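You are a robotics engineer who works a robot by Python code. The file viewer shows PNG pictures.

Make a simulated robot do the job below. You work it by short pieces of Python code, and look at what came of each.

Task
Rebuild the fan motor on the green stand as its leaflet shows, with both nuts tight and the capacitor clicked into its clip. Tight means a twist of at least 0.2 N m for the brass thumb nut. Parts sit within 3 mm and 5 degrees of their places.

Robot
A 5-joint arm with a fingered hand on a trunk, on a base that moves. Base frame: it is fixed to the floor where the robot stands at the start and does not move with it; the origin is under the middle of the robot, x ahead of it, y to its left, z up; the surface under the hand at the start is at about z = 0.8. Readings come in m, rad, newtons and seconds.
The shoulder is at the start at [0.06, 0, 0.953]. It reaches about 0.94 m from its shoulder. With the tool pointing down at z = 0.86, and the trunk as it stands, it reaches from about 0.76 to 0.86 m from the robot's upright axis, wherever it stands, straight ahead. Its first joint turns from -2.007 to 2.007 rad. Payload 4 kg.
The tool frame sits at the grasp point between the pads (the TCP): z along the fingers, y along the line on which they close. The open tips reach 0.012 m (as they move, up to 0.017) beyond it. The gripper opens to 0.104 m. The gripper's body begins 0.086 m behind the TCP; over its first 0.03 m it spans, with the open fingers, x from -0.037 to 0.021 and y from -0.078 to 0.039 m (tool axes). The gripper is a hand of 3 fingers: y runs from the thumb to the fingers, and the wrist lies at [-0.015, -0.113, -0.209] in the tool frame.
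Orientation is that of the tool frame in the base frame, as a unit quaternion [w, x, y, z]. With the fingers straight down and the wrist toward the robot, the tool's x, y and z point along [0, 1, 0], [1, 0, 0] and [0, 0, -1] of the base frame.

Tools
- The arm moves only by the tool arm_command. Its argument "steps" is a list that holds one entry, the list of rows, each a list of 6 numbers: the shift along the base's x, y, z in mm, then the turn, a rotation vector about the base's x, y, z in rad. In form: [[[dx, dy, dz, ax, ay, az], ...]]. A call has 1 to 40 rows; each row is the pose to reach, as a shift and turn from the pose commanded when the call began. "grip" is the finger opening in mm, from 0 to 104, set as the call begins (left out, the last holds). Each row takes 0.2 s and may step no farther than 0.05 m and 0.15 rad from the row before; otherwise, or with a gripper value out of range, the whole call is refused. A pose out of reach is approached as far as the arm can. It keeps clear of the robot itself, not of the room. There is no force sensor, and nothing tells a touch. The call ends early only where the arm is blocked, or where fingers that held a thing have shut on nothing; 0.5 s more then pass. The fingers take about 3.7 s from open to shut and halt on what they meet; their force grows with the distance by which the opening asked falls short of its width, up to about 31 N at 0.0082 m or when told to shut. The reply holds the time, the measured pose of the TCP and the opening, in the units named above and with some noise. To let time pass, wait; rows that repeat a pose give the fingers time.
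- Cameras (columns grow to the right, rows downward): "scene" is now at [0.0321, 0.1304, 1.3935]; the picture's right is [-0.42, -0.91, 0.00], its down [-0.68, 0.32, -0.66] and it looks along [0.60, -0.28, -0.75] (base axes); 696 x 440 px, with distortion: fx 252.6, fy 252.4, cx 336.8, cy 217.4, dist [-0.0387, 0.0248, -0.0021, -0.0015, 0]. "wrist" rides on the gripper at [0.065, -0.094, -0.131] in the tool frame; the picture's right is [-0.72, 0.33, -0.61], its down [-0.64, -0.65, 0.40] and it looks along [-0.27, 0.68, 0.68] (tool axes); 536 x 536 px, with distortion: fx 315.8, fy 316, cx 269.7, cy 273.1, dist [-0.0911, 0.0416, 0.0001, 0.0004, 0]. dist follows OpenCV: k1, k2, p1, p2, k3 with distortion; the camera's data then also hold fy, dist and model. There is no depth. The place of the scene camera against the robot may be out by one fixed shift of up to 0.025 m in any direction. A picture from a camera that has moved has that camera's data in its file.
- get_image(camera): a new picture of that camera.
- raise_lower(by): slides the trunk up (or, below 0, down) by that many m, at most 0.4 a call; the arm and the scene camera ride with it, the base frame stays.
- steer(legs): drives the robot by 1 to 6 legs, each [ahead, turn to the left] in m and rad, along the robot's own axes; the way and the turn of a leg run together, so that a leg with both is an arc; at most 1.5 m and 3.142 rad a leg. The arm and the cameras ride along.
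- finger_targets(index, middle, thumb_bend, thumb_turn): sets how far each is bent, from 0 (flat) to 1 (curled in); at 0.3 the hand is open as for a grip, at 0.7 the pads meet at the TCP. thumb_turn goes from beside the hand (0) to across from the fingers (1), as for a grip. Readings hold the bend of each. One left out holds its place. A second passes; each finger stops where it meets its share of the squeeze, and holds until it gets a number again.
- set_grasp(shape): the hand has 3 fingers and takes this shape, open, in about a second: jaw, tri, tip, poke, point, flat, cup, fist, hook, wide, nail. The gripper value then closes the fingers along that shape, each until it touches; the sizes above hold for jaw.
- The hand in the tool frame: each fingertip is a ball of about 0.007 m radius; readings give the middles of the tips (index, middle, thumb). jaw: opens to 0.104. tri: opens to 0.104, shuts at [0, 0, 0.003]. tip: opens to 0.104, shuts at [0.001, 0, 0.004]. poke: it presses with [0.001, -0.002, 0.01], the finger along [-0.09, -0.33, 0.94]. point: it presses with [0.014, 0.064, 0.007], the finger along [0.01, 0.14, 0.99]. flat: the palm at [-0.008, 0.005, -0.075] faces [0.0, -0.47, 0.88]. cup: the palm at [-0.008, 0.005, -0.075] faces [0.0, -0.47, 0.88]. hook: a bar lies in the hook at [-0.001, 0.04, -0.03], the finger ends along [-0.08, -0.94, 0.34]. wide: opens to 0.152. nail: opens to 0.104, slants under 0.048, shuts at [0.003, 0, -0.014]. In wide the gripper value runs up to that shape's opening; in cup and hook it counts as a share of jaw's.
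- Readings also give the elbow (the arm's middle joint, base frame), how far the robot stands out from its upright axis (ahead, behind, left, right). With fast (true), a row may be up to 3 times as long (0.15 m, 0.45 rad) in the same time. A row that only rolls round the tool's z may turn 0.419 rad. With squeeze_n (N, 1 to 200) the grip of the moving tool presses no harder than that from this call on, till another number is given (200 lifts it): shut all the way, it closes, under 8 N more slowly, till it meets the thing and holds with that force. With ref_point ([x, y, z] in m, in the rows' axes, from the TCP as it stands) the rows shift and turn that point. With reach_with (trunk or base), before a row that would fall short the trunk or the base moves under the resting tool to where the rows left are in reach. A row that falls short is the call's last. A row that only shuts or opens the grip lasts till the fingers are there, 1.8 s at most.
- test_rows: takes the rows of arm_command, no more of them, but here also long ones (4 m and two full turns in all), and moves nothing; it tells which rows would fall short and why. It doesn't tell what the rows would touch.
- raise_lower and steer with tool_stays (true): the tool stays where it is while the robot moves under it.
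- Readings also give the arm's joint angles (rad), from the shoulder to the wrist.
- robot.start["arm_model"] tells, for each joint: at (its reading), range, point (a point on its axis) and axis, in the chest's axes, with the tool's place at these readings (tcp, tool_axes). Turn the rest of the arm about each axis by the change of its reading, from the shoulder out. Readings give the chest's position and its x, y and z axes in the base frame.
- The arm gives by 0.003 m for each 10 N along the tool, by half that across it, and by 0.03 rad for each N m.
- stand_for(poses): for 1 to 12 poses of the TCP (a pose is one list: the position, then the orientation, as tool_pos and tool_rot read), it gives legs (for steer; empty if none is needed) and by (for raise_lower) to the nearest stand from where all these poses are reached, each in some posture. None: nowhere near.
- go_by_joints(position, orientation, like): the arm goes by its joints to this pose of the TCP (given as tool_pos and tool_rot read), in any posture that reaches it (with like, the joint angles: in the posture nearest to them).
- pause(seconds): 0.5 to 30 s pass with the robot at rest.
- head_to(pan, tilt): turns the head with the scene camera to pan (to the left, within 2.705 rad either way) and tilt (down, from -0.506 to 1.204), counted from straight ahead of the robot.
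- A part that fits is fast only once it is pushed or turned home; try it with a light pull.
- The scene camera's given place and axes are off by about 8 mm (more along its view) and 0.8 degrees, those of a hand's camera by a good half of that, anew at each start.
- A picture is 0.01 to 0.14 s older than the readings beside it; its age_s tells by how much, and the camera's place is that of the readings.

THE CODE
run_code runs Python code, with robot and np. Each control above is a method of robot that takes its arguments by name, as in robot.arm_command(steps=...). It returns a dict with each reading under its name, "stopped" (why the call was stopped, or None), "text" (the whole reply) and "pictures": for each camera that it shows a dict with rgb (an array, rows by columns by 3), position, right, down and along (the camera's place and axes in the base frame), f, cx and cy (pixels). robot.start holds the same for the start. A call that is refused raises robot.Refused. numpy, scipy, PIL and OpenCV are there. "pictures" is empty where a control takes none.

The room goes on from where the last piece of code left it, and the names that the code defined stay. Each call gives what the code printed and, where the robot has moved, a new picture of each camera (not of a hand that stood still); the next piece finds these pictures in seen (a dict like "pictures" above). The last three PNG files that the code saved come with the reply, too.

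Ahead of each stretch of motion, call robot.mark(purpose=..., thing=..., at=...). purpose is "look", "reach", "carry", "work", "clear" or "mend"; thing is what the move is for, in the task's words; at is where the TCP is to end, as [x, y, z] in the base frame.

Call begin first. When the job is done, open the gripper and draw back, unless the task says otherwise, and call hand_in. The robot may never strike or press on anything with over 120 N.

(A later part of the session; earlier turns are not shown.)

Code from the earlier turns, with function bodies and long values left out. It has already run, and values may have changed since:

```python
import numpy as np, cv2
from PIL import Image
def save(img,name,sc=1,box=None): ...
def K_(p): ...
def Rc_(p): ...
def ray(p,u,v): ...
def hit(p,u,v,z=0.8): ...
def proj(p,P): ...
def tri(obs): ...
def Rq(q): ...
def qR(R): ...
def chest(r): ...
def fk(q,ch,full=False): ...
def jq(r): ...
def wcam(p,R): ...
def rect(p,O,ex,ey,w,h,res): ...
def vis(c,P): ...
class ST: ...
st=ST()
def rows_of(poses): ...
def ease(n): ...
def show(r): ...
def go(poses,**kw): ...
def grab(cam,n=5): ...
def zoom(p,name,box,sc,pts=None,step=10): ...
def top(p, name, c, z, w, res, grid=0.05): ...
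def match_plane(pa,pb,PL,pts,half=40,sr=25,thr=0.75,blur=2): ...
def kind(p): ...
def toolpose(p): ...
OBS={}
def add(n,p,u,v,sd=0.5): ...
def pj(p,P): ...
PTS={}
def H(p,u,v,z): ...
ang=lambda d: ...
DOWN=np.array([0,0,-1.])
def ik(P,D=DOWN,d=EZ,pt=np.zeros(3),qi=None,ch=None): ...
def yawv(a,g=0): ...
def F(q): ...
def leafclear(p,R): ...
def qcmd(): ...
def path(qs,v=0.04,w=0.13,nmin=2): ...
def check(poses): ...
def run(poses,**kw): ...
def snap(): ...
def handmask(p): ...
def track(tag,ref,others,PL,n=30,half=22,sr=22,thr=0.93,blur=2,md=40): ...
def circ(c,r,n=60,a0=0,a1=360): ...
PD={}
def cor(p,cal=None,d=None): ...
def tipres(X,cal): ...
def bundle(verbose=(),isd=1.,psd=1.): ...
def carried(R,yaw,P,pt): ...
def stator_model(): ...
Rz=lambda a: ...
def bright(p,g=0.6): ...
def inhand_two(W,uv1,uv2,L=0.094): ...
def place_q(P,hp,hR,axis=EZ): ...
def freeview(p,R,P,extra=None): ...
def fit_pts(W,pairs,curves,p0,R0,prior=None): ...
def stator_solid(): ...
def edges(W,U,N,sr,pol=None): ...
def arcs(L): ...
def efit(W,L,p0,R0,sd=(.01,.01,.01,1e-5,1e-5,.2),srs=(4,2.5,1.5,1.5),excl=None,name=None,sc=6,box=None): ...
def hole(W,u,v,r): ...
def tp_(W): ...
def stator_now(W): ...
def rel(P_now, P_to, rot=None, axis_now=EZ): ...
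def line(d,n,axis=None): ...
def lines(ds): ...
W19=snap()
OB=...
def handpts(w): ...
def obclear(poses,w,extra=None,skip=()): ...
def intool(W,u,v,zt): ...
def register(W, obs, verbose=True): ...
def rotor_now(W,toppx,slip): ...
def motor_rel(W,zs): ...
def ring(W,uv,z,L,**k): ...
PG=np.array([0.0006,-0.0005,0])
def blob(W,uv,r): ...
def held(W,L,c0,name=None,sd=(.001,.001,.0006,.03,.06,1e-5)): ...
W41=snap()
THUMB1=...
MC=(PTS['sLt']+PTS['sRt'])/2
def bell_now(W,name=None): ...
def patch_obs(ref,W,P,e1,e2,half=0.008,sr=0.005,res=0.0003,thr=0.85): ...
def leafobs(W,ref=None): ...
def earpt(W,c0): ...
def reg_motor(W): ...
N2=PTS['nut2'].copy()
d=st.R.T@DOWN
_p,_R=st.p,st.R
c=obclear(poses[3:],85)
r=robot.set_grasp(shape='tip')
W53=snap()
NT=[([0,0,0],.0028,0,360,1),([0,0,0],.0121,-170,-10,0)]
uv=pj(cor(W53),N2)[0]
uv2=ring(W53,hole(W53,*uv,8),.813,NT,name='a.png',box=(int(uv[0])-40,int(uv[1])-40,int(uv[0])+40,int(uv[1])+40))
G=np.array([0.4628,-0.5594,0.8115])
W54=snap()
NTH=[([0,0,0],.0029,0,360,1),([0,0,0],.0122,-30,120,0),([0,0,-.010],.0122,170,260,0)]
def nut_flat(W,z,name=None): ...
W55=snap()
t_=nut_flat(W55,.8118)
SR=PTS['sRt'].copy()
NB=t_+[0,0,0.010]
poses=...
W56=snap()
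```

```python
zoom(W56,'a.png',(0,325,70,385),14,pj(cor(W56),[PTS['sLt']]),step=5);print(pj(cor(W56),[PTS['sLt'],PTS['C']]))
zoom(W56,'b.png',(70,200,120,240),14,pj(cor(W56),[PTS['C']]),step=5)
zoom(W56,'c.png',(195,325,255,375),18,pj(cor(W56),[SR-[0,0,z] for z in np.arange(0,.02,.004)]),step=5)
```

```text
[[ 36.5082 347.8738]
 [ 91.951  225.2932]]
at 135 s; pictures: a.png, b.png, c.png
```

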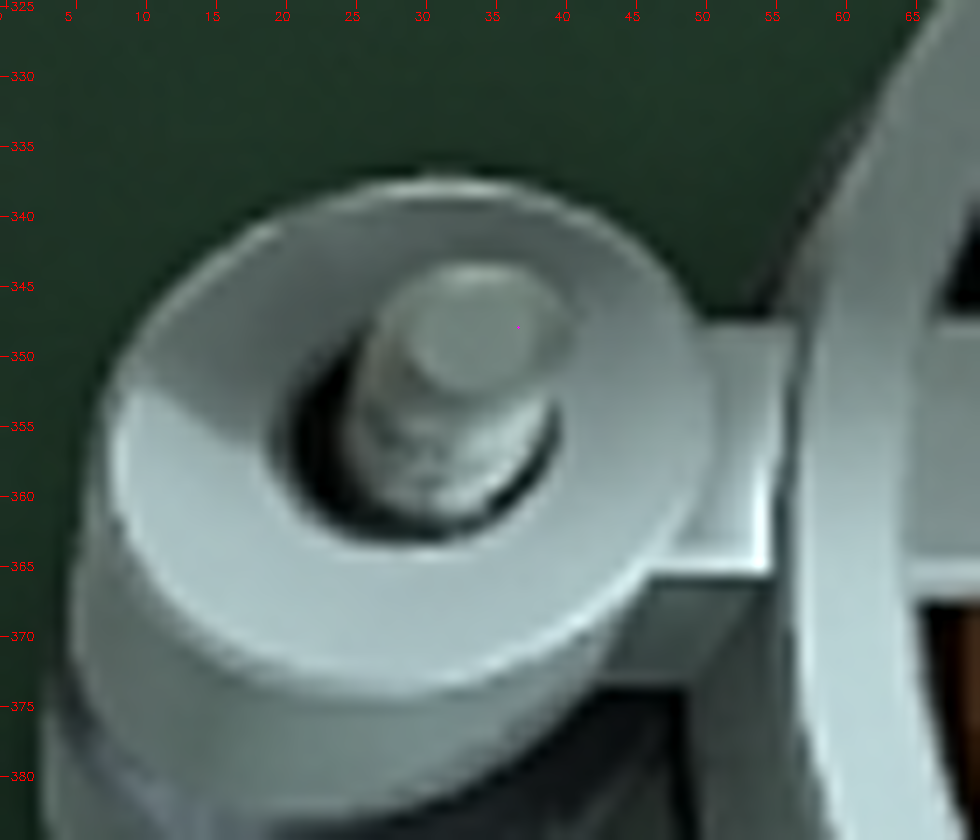

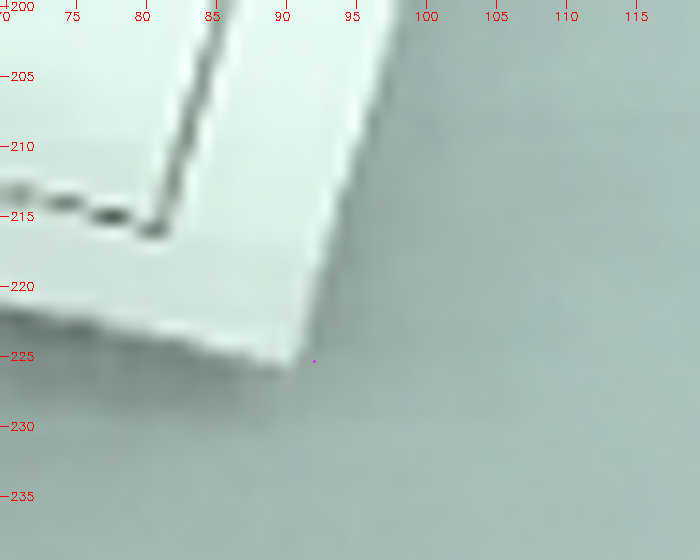

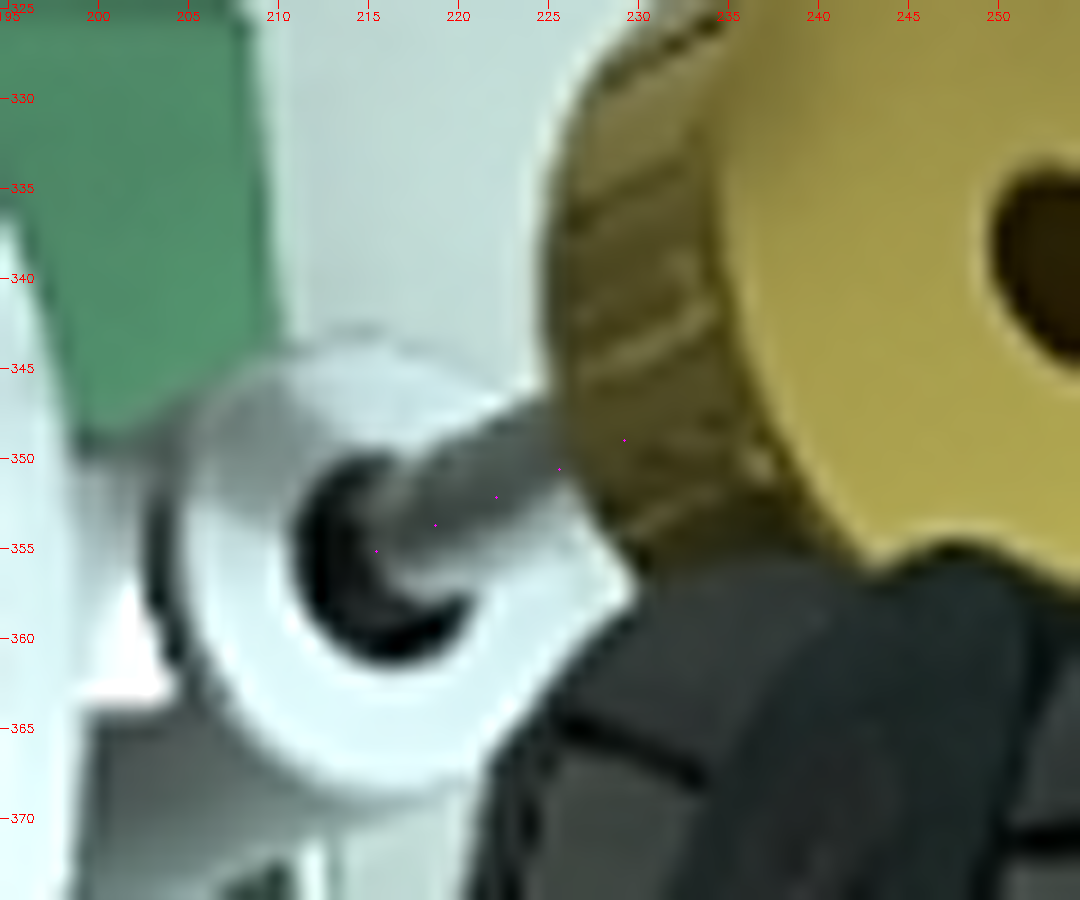

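```python
add('sLt',W56,33.6,348.2,.4);add('C',W56,91,225.8,.6)
OBS['sRt']=[o for o in OBS['sRt'] if o[0] is not W19];OBS['C']=[o for o in OBS['C'] if o[0] is not W41]
bundle(['sLt','sRt'],0.5,3);MC=(PTS['sLt']+PTS['sRt'])/2;SR=PTS['sRt'].copy();SL=PTS['sLt'].copy();LL=np.linalg.norm(SR-SL)
for z in(.896,.899,.902):
    a=H(W56,28.5,355,z);b=H(W56,215.7,355.5,z);print(z,(a-SL)[:2]*1e3,(b-SR)[:2]*1e3,np.linalg.norm(a-b))
MOT=[([0,0,-.003],.0367,20,160,0),([0,0,-.003],.0367,200,340,0),([-LL/2,0,0],.0078,40,320,0),([-LL/2,0,0],.0033,90,270,1),([0,0,.0106],.0074,60,330,1),([0,0,.0106],.0106,60,150,0)]
MP,MR=efit(W56,MOT,np.r_[MC[:2],.899],Rz(-110.4),sd=(.002,.002,.002,1e-5,1e-5,.01),srs=(3,2,1.5),name='b.png');print('motor',MP,ang(MR[:,0]))
MPTS=MP+np.array([[-LL/2,0,0],[0,0,.0106],[0,.036,-.003],[0,-.036,-.003],[.036,0,-.003]])@MR.T
def reg_motor(W,excl=None,name=None):
    PD[id(W)]=np.zeros(6);a,b=efit(W,MOT,MP,MR,sd=(.001,.001,.001,.001,.001,.002),srs=(3.5,2,1.5,1.5),excl=excl or [THUMB1],name=name)
    X=a+(MPTS-MP)@MR@b.T;register(W,[(P,uv,.15) for P,uv in zip(MPTS,pj(cor(W),X))],verbose=False);print('reg',PD[id(W)])
NTH=[([0,0,0],.003,0,360,1),([0,0,0],.0123,-20,60,0),([0,0,0],.0123,115,150,0),([0,0,-.010],.0123,165,240,0)]
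def nut_now(W,S,zt=0.0008,name=None):
    c,Rr=held(W,NTH,np.array([.0002,.0005,zt]),name,sd=(.001,.001,1e-5,.02,.05,1e-5));cb=c-0.010*Rr[:,2];print('nut bottom - stud tip mm',(cb-S)*1e3);return (S-cb)*1e3
d=nut_now(W56,SR)
go(lines([[d[0]*.6,d[1]*.6,-4],[d[0],d[1],-11],[d[0],d[1],d[2]+2]]));W57=snap();reg_motor(W57);d=nut_now(W57,SR,name='a.png')
```

```text
w [ 0.0017 -0.0003  0.0094 -0.0003  0.0119  0.0016] sd [0.0005 0.0004 0.0008 0.0014 0.0014 0.0009] 
 i [ 0.0008 -0.0016 -0.0006  0.0005 -0.0002] [0.0014 0.0014 0.0014 0.0016 0.001 ] cost 118.1 rms [0.4, 0.38, 0.2, 0.43, 0.44, 0.63, 0.12, 0.84, 0.32, 0.39, 0.36, 0.4, 0.58, 0.16, 0.22, 0.34, 0.39, 0.26, 0.3, 1.12, 0.13, 0.15, 0.44, 0.12, 0.01, 0.1, 0.22]
  sRt [ 0.3177 -0.3492  0.9122] [0.0004 0.0006 0.0009] [[0.1, 0.8], [0.1, -0.4], [-0.1, -0.2], [0.4, -0.2], [-0.5, 0.1]]
  sLt [ 0.3505 -0.2615  0.9122] [0.0004 0.0005 0.0009] [[-0.2, 0.4], [-0.1, -0.0], [-0.4, -0.0], [-0.4, 0.0], [0.0, 0.1], [0.2, 0.1], [-0.1, 0.0], [0.1, -0.1], [0.5, 0.3], [-0.2, -0.2], [0.2, 0.0]]
0.896 [1.091  0.4606] [-0.3482 -1.0788] 0.09552430428535941
0.899 [0.509  0.8036] [-0.3279  0.8346] 0.09384233172284333
0.902 [-0.073   1.1465] [-0.3075  2.748 ] 0.09216035916032725
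fit 223 of 229 res by arc [(0.0, 0.32), (-0.02, 0.3), (0.06, 0.46), (0.53, 0.37), (0.22, 0.64), (-0.24, 0.65)]
motor [ 0.3341 -0.305   0.8993] -110.77826999425078
fit 46 of 48 res by arc [(0.21, 0.38), (-0.0, 0.23), (0.41, 0.41), (-0.01, 0.2)]
in tool [0.0002 0.0002 0.0008] axis [-0.0201  0.0271  0.9994]
nut bottom - stud tip mm [-0.7194  1.0269 17.1651]
t 136.3 stopped None pos [0.3167, -0.3493, 0.9251] cmd [ 0.318  -0.3499  0.9248] roterr [ 0.0006 -0.0019 -0.0046] w 0.0208 
 q [0.97, -0.106, 0.0, 2.25, 0.0, 0.351, 0.003] base [0.0007, 0.0033, 0.004] chest [-0.0003, 0.0001, 0.9535] 
 tips [[0.0008, 0.0169, 0.0037], [-0.0087, -0.0025, -0.0568], [0.001, -0.0187, 0.0027]] bend [0.62, 1.0, 0.62, 1.0]
pic 57 true-cmd mm [-0.3629  1.0309  0.1085] rot [ 0.0016 -0.0041 -0.0044]
fit 215 of 229 res by arc [(-0.02, 0.41), (-0.01, 0.26), (0.24, 0.53), (0.49, 0.51), (-0.0, 0.49), (-0.13, 0.75)]
reg [-0.0003  0.0002 -0.0002 -0.0002 -0.0002  0.0003]
fit 47 of 48 res by arc [(0.02, 0.34), (-0.01, 0.45), (0.52, 0.4), (-0.2, 0.5)]
in tool [0.0008 0.     0.0008] axis [-0.0142  0.0226  0.9996]
nut bottom - stud tip mm [0.6962 0.9438 1.7993]
at 136 s; pictures: scene, wrist, b.png, a.png
```

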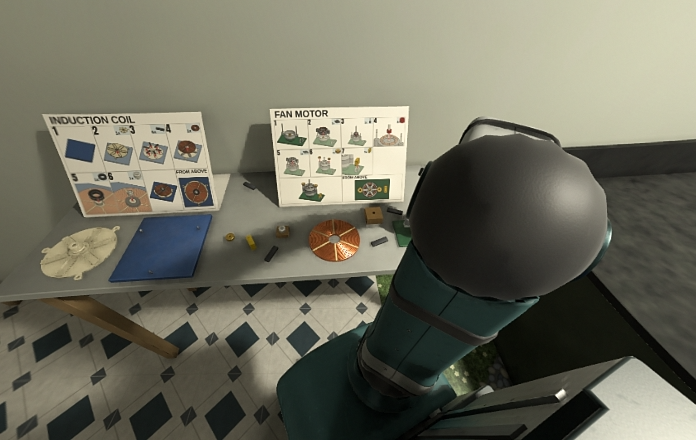

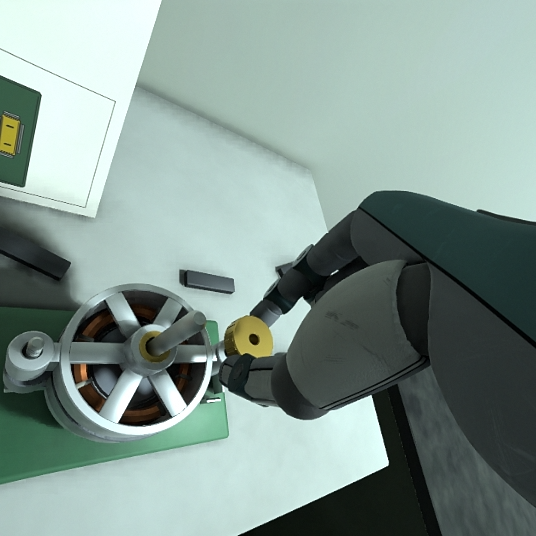

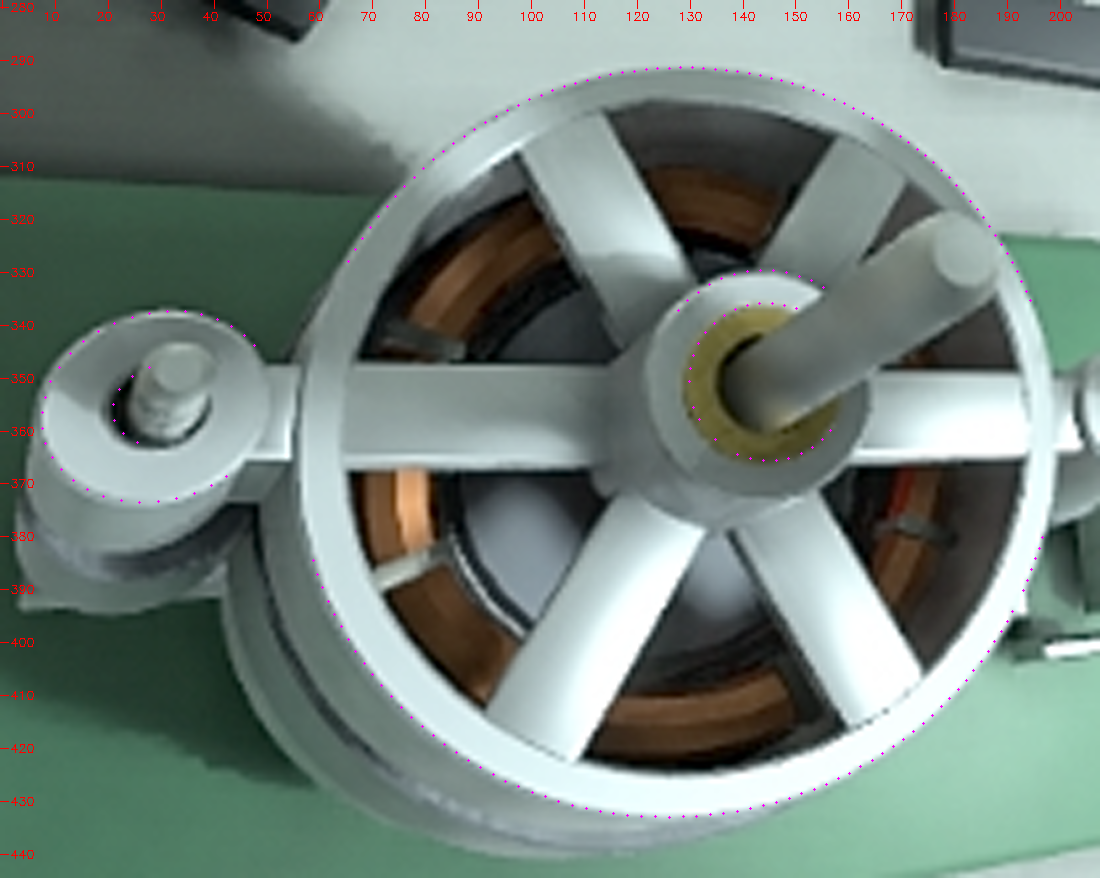

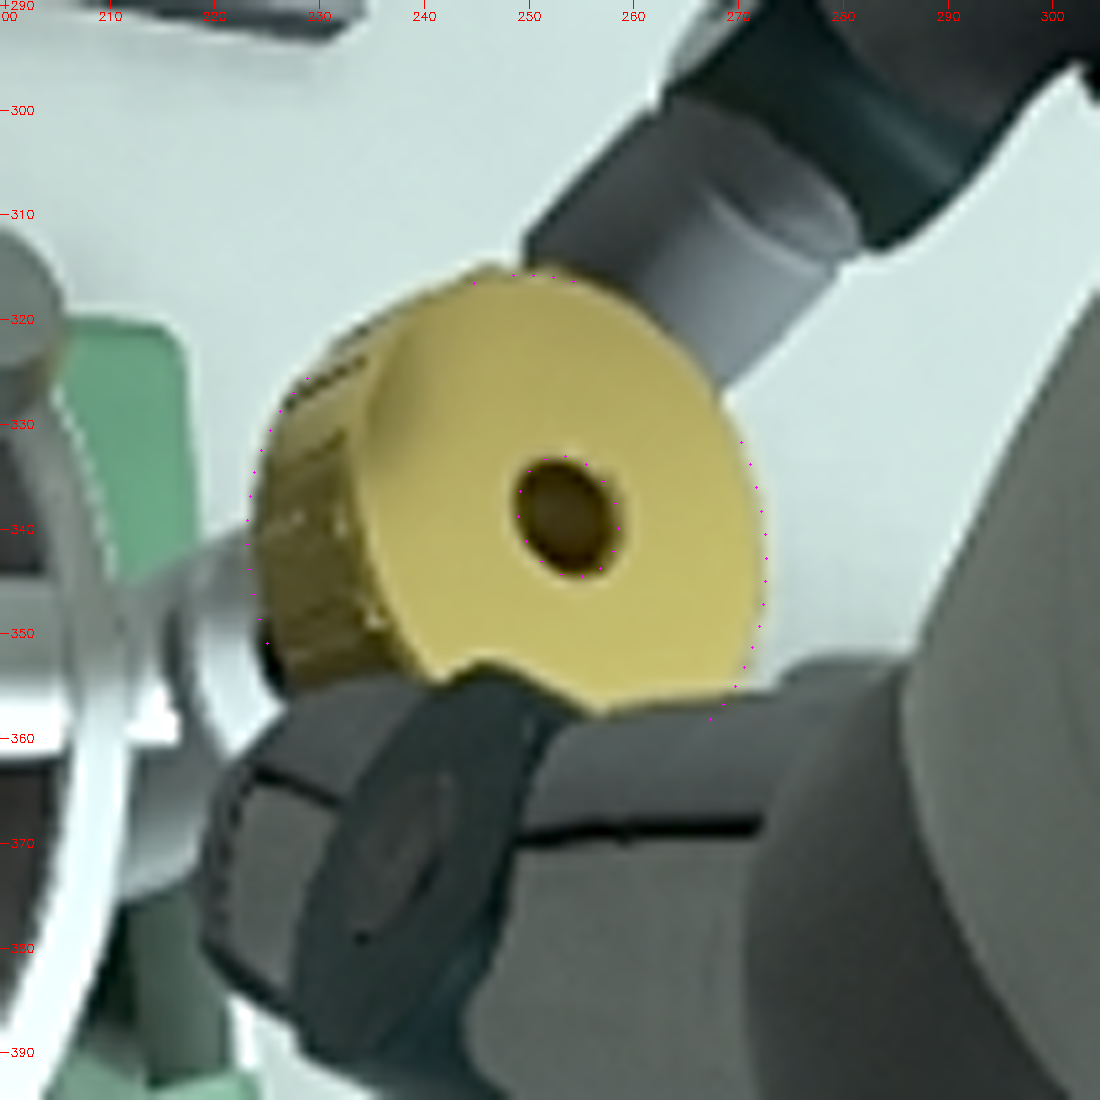

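```python
print(st.p, st.R, d)
print(st.r.keys())
print(OB)
W58=snap()
save(W58,'w58') if False else None
```

```text
[ 0.318  -0.3499  0.9248] [[ 0.8246  0.5657  0.    ]
 [ 0.5657 -0.8246 -0.    ]
 [ 0.      0.     -1.    ]] [-0.6962 -0.9438 -1.7993]
dict_keys(['stopped', 'text', 't', 'tool_pos', 'tool_rot', 'width', 'shape', 'bend', 'fingertips', 'joint angles', 'elbow', "joints allow a turn about the tool's z of", 'trunk travel left (down, up)', 'robot x, y, heading', 'stands out', 'chest position', 'chest axes', 'head pan, tilt', 'pictures'])
{'sL': (np.float64(0.3504898497889076), np.float64(-0.2617033132938829), 0.0025, 0.912), 'sR': (np.float64(0.3177450567666309), np.float64(-0.3493757028352856), 0.0025, 0.912), 'motor': (np.float64(0.33411745327776926), np.float64(-0.30553950806458424), 0.038, 0.897), 'wind': (np.float64(0.3343496307097512), np.float64(-0.3059133778974359), 0.032, 0.884), 'eL': (np.float64(0.3504898497889076), np.float64(-0.2617033132938829), 0.009, 0.9), 'eR': (np.float64(0.3177450567666309), np.float64(-0.3493757028352856), 0.009, 0.9), 'shaft': (np.float64(0.33411745327776926), np.float64(-0.30553950806458424), 0.004, 0.952), 'rotor': (0.444, -0.208, 0.03, 0.835), 'sens': (0.508, 0.074, 0.026, 0.826), 'cap': (0.505, 0.172, 0.022, 0.836), 'hub': (np.float64(0.33411745327776926), np.float64(-0.30553950806458424), 0.011, 0.911)}
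pic 58 true-cmd mm [-0.3629  1.0309  0.1085] rot [ 0.0016 -0.0041 -0.0044]
at 136 s; pictures: none, as the robot has not moved
```

```python
Image.fromarray(W58['rgb']).resize((1072,1072),Image.BICUBIC).save('a.png')
print(st.r['text'])
print(robot.start['arm_model'])
print(nut_now(W58,SR,name='b.png'))
```

```text
t: 136.3
tool_pos: [0.3167, -0.3493, 0.9251]
tool_rot: [0.0, 0.956, 0.294, 0.001]
width: 0.0208
shape: tip
bend: [0.62, 1.0, 0.62, 1.0]
fingertips: [[0.0008, 0.0169, 0.0037], [-0.0087, -0.0025, -0.0568], [0.001, -0.0187, 0.0027]]
joint angles: [0.97, -0.106, 0.0, 2.25, 0.0, 0.351, 0.003]
elbow: [0.0613, -0.001, 1.2941]
joints allow a turn about the tool's z of: [0.0, 0.0]
trunk travel left (down, up): [-0.466, 0.524]
robot x, y, heading: [0.0007, 0.0033, 0.004]
stands out: [0.357, 0.286, 0.326, 0.396]
chest position: [-0.0003, 0.0001, 0.9535]
chest axes: [[1.0, 0.0, 0.0], [0.0, 1.0, -0.0001], [0.0, 0.0001, 1.0]]
head pan, tilt: [-0.433, 0.852]
{'at': [-0.00925, 0.00681, 0.0, 1.8483, 0.0, 0.64071, 0.00768], 'range': [[-1.95477, 1.95477], [-0.31416, 2.70526], [0.0, 0.0], [0.03491, 2.56563], [0.0, 0.0], [-2.00713, 2.00713], [-3.00197, 3.00197]], 'point': [[0.06, -0.0001, -0.0999], [0.06, -0.0001, 0.0001], [0.0607, -0.0001, 0.1019], [0.0997, 0.0003, 0.3392], [0.2191, 0.0014, 0.3432], [0.4505, 0.0035, 0.2756], [0.4926, 0.0039, 0.2196]], 'axis': [[0.0, 0.0001, -1.0], [-0.0093, 1.0, 0.0001], [0.0, 0.0, 0.0], [-0.0093, 1.0, 0.0001], [0.0, 0.0, 0.0], [-0.0093, 1.0, 0.0001], [0.6017, 0.0057, -0.7987]], 'slides': [False, False, False, False, False, False, False], 'tcp': [0.5639, 0.02, 0.0664], 'tool_axes': [[-0.0032, 1.0, 0.0047], [1.0, 0.0032, -0.0001], [-0.0001, 0.0047, -1.0]]}
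fit 48 of 48 res by arc [(0.06, 0.38), (-0.05, 0.41), (0.41, 0.46), (-0.27, 0.51)]
in tool [0.0008 0.     0.0008] axis [-0.0129  0.0244  0.9996]
nut bottom - stud tip mm [0.8022 0.5003 1.9332]
[-0.8022 -0.5003 -1.9332]
at 136 s; pictures: a.png, b.png
```

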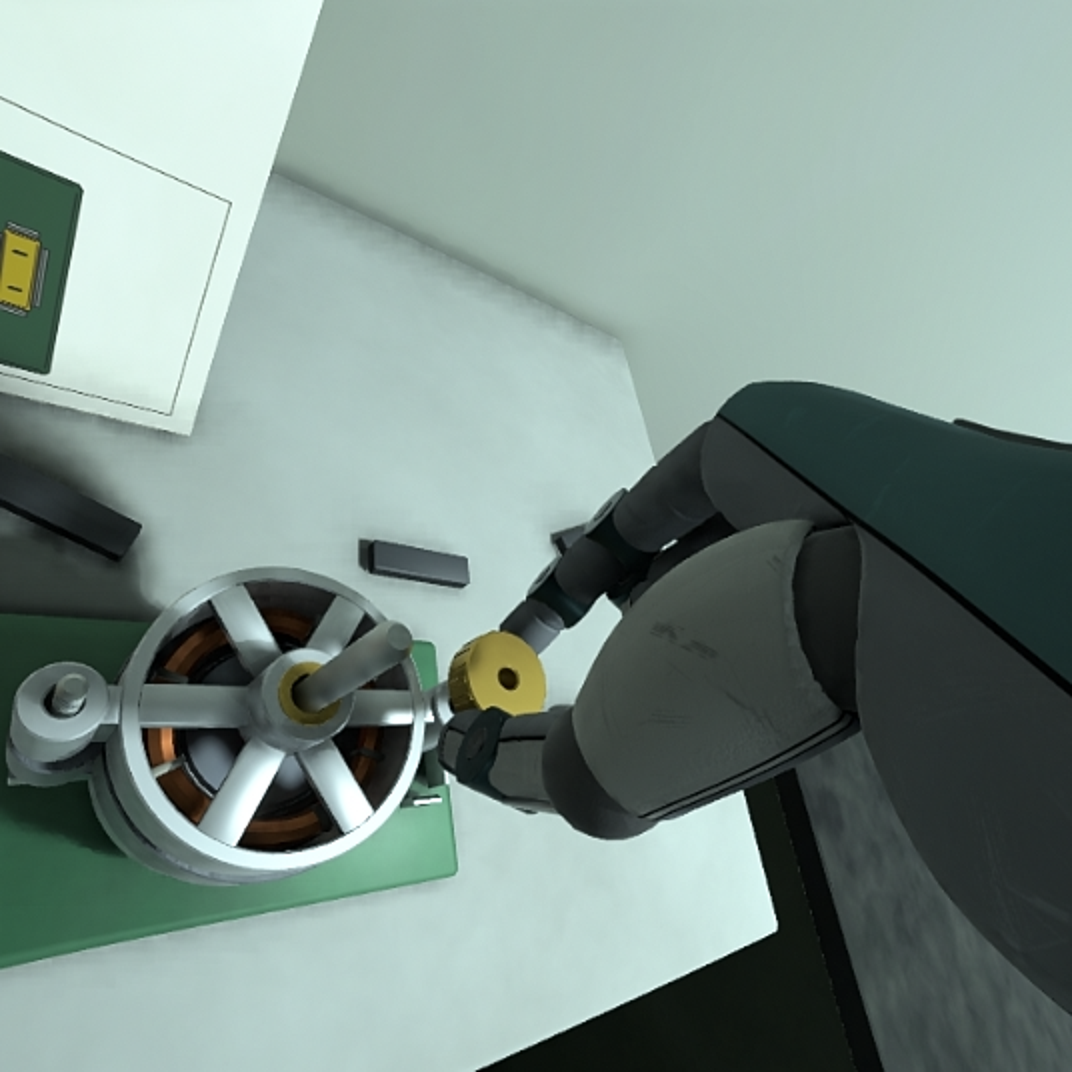

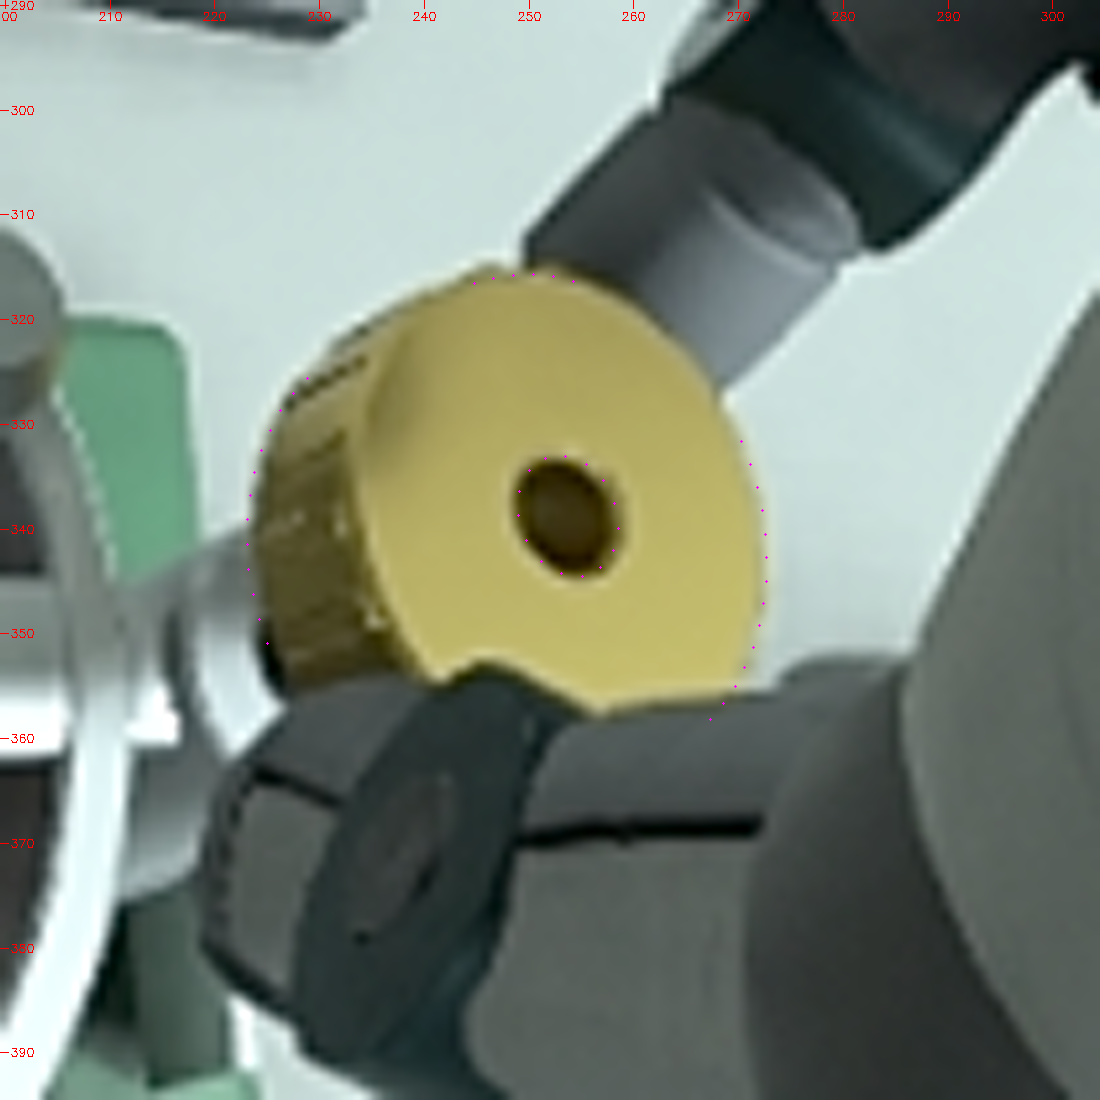

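```python
robot.mark(purpose='carry',thing='brass thumb nut',at=[0.3173,-0.3506,0.920])
r=go(lines([[-0.75,-0.7,-0.6],[-0.75,-0.7,-1.6],[-0.75,-0.7,-2.6],[-0.75,-0.7,-3.6],[-0.75,-0.7,-4.4]]))
W59=snap();print(nut_now(W59,SR,name='b.png'))
```

```text
t 137.3 stopped None pos [0.317, -0.3503, 0.921] cmd [ 0.3173 -0.3506  0.9204] roterr [ 0.0006 -0.0019 -0.0021] w 0.0218 
 q [0.972, -0.098, 0.0, 2.253, 0.0, 0.339, 0.002] base [0.0007, 0.0033, 0.004] chest [-0.0003, -0.0, 0.9535] 
 tips [[0.0008, 0.0169, 0.0037], [-0.0087, -0.0025, -0.0568], [0.001, -0.0187, 0.0027]] bend [0.62, 1.0, 0.61, 1.0]
pic 59 true-cmd mm [-1.4227  1.1318  0.9986] rot [ 0.0008 -0.0014 -0.0041]
fit 48 of 48 res by arc [(0.0, 0.28), (0.0, 0.43), (0.72, 0.35), (-0.22, 0.34)]
in tool [0.0007 0.0006 0.0008] axis [0.0324 0.0459 0.9984]
nut bottom - stud tip mm [-1.2728 -0.8432 -1.5655]
[1.2728 0.8432 1.5655]
at 137 s; pictures: scene, wrist, b.png
```

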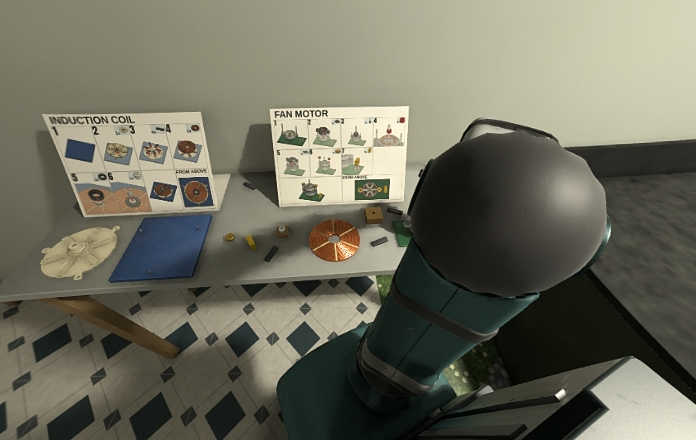

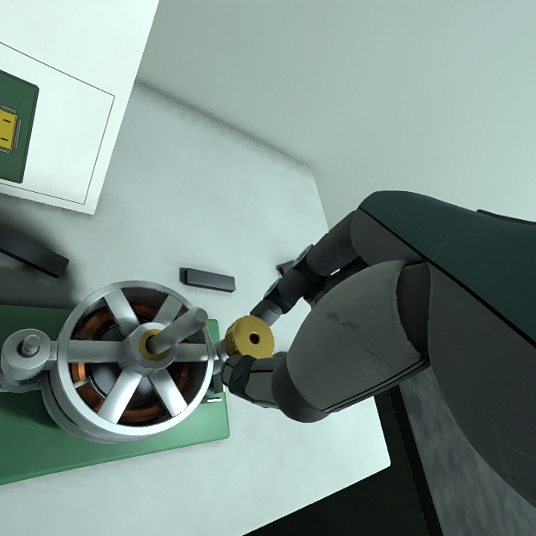

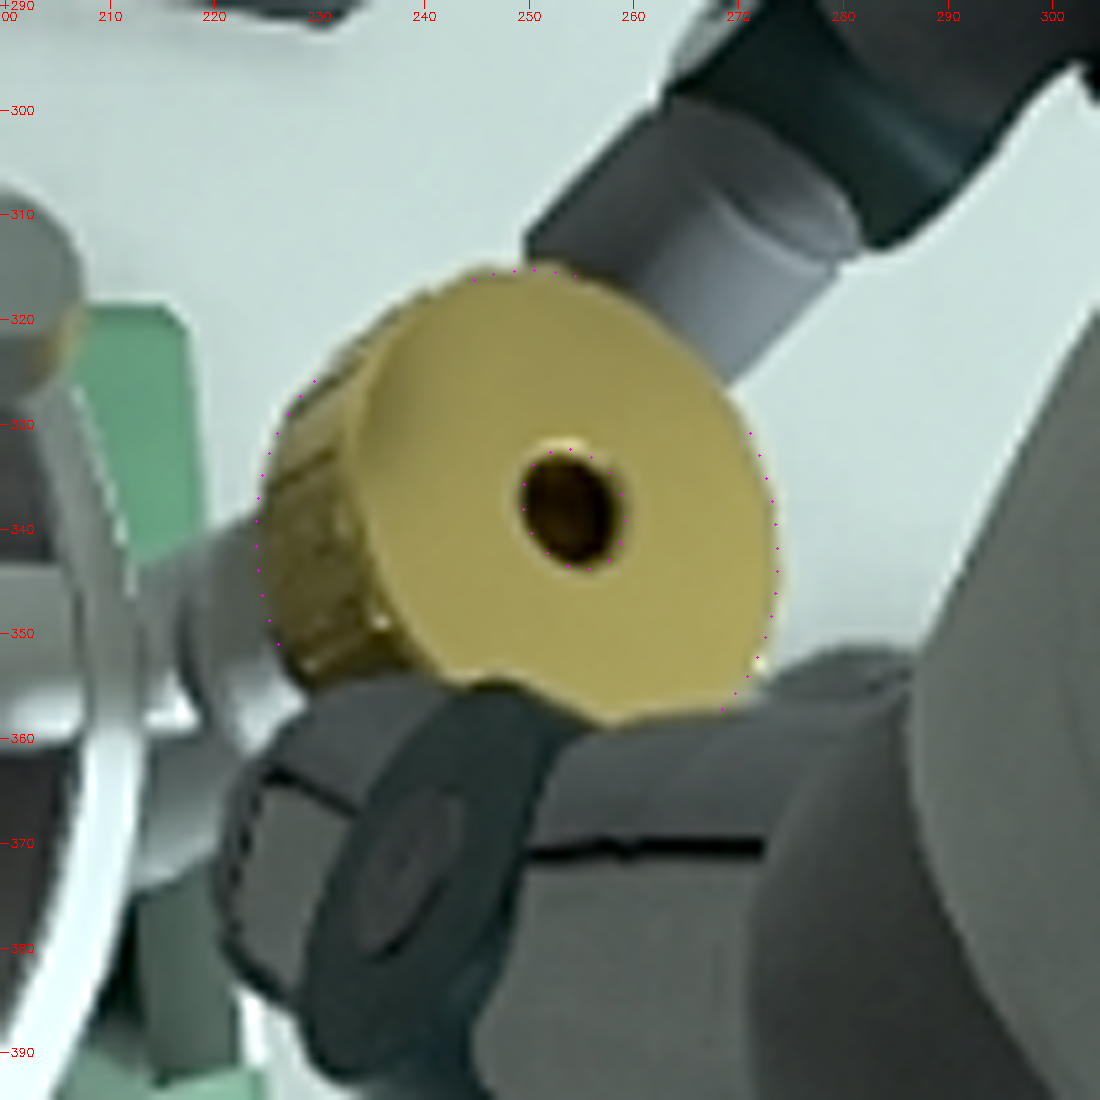

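```python
A=[]
for i in range(6):
    p=grab('wrist',1);A.append((toolpose(p)[0]-st.p)*1e3)
print(np.array(A))
```

```text
[[-1.4227  1.1318  0.9986]
 [-1.4227  1.1318  0.9986]
 [-1.4227  1.1318  0.9986]
 [-1.4227  1.1318  0.9986]
 [-1.4227  1.1318  0.9986]
 [-1.4227  1.1318  0.9986]]
at 137 s; pictures: none, as the robot has not moved
```

```python
for W in (W58,W59):
    reg_motor(W,name='a.png');print(nut_now(W,SR), (tp_(W)[0])*1e3)
print(st.p)
```

```text
fit 215 of 229 res by arc [(-0.0, 0.42), (-0.01, 0.26), (0.24, 0.53), (0.5, 0.51), (-0.0, 0.48), (-0.13, 0.75)]
reg [-0.0003  0.0002 -0.0002 -0.0002 -0.0002  0.0004]
fit 48 of 48 res by arc [(0.06, 0.38), (-0.05, 0.41), (0.41, 0.46), (-0.27, 0.51)]
in tool [0.0008 0.     0.0008] axis [-0.013   0.0241  0.9996]
nut bottom - stud tip mm [0.7002 0.9291 1.8126]
[-0.7002 -0.9291 -1.8126] [ 317.5547 -348.4561  924.7966]
fit 207 of 229 res by arc [(-0.0, 0.35), (-0.01, 0.31), (0.29, 0.57), (0.47, 0.4), (0.25, 0.75), (-0.25, 0.77)]
reg [-0.0005 -0.0009  0.0008  0.0003  0.0002  0.002 ]
fit 48 of 48 res by arc [(0.0, 0.28), (0.0, 0.43), (0.72, 0.35), (-0.22, 0.34)]
in tool [0.0007 0.0006 0.0008] axis [0.031  0.0458 0.9985]
nut bottom - stud tip mm [-0.0359 -1.2506 -2.103 ]
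[0.0359 1.2506 2.103 ] [ 317.0692 -349.8878  920.8695]
[ 0.3173 -0.3506  0.9204]
at 137 s; pictures: a.png
```

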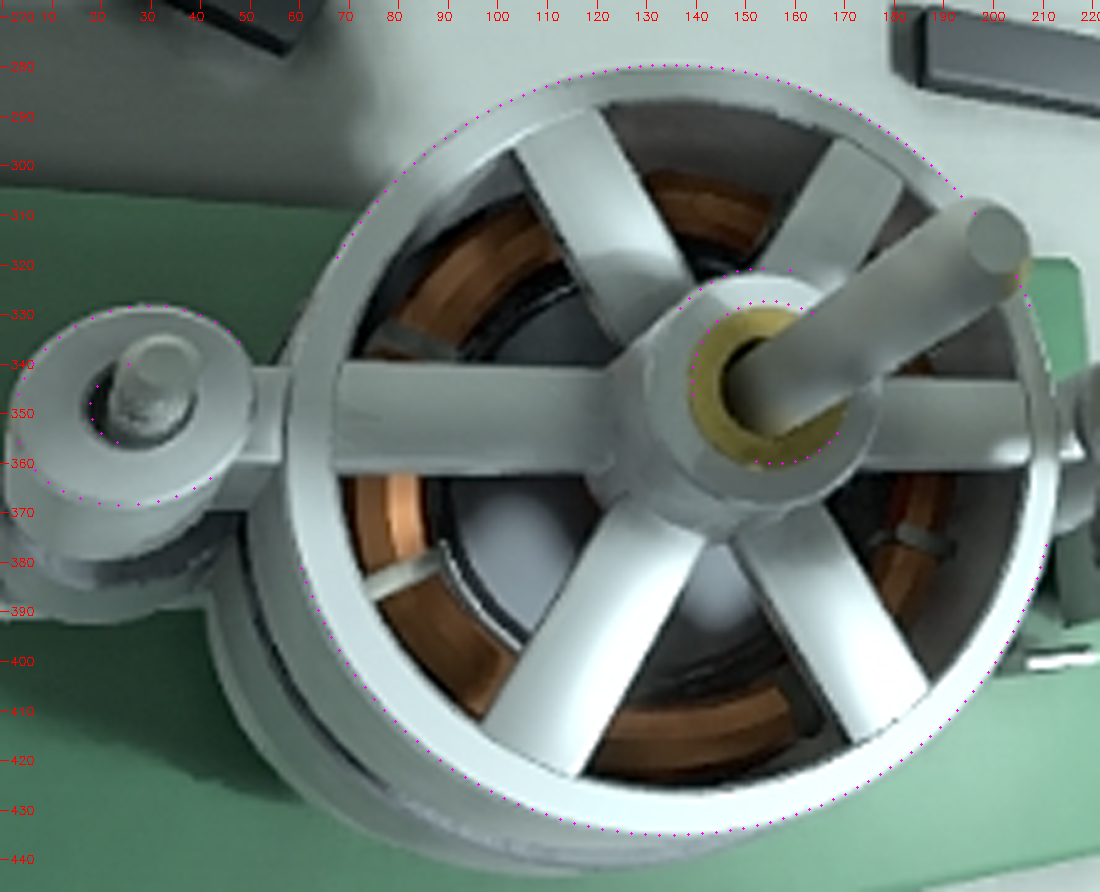

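```python
r=go(lines([[0.1,0.2,-0.7],[0.1,0.4,-1.5]]))
W60=snap();reg_motor(W60);print(nut_now(W60,SR,name='b.png'),tp_(W60)[0]*1e3)
```

```text
t 137.8 stopped None pos [0.3169, -0.3498, 0.92] cmd [ 0.3174 -0.3502  0.9189] roterr [ 0.0006 -0.0019 -0.003 ] w 0.0218 
 q [0.972, -0.096, 0.0, 2.255, 0.0, 0.335, 0.002] base [0.0007, 0.0033, 0.004] chest [-0.0003, -0.0001, 0.9535] 
 tips [[0.0008, 0.0169, 0.0037], [-0.0087, -0.0025, -0.0568], [0.001, -0.0187, 0.0027]] bend [0.62, 1.0, 0.61, 1.0]
pic 60 true-cmd mm [0.6518 0.1814 0.9408] rot [ 0.0004 -0.0022 -0.0045]
fit 214 of 229 res by arc [(0.0, 0.39), (-0.01, 0.35), (0.3, 0.55), (0.49, 0.51), (0.0, 0.7), (-0.5, 0.75)]
reg [ 0.0002  0.0007 -0.0001 -0.0012  0.0006  0.001 ]
fit 48 of 48 res by arc [(0.01, 0.4), (0.11, 0.31), (0.67, 0.36), (-0.2, 0.44)]
in tool [0.0006 0.0006 0.0008] axis [0.0308 0.0354 0.9989]
nut bottom - stud tip mm [-0.0633 -1.2924 -3.2777]
[0.0633 1.2924 3.2777] [ 317.0721 -349.9475  919.6995]
at 138 s; pictures: scene, wrist, b.png
```

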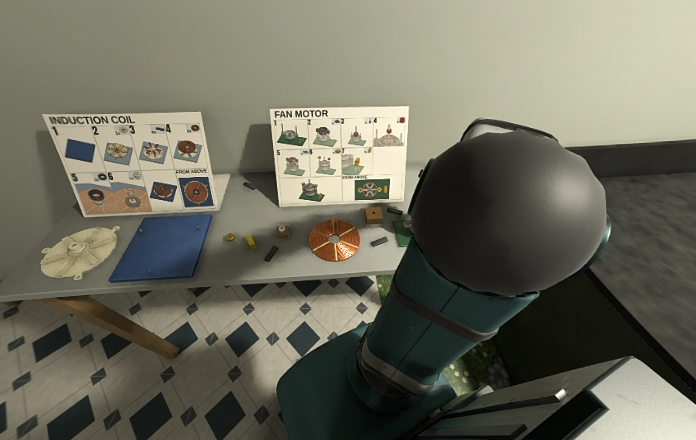

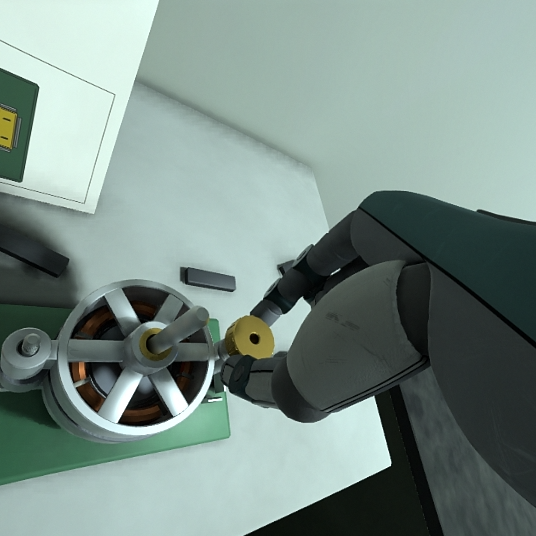

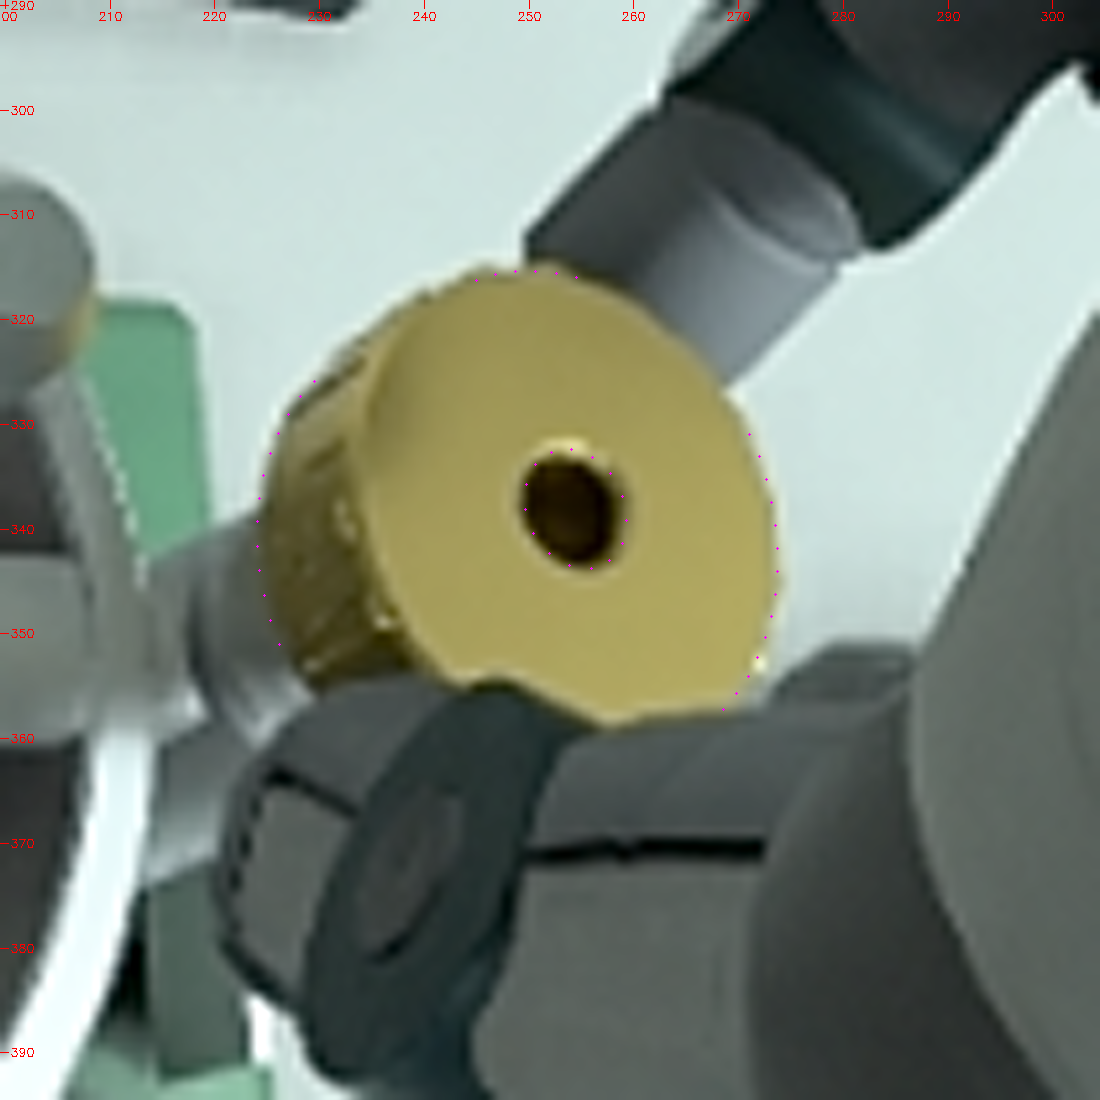

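```python
r=go(lines([[0.2,-0.4,-0.8],[0.3,-0.6,-1.7],[0.3,-0.6,-2.5]]))
W61=snap();reg_motor(W61);print(nut_now(W61,SR,name='b.png'),tp_(W61)[0]*1e3)
```

```text
t 138.7 stopped None pos [0.3168, -0.3484, 0.9171] cmd [ 0.3177 -0.3508  0.9164] roterr [ 0.0006 -0.0019 -0.003 ] w 0.0218 
 q [0.972, -0.093, 0.0, 2.258, 0.0, 0.326, 0.002] base [0.0007, 0.0033, 0.004] chest [-0.0003, -0.0, 0.9535] 
 tips [[0.0008, 0.0169, 0.0037], [-0.0087, -0.0025, -0.0568], [0.001, -0.0187, 0.0027]] bend [0.62, 1.0, 0.61, 1.0]
pic 61 true-cmd mm [-1.5733  1.0996  0.6244] rot [ 0.0006 -0.0022 -0.0038]
fit 209 of 229 res by arc [(-0.01, 0.4), (-0.02, 0.3), (0.32, 0.44), (0.28, 0.34), (-0.01, 0.51), (-0.5, 0.86)]
reg [-0.0002 -0.0009  0.0005 -0.0005  0.0007  0.0025]
fit 47 of 48 res by arc [(0.01, 0.36), (-0.03, 0.2), (0.73, 0.42), (-0.24, 0.45)]
in tool [0.0006 0.0006 0.0008] axis [0.0105 0.0265 0.9996]
nut bottom - stud tip mm [-0.0019 -1.4369 -6.0166]
[0.0019 1.4369 6.0166] [ 316.9821 -350.1264  916.967 ]
at 139 s; pictures: scene, wrist, b.png
```

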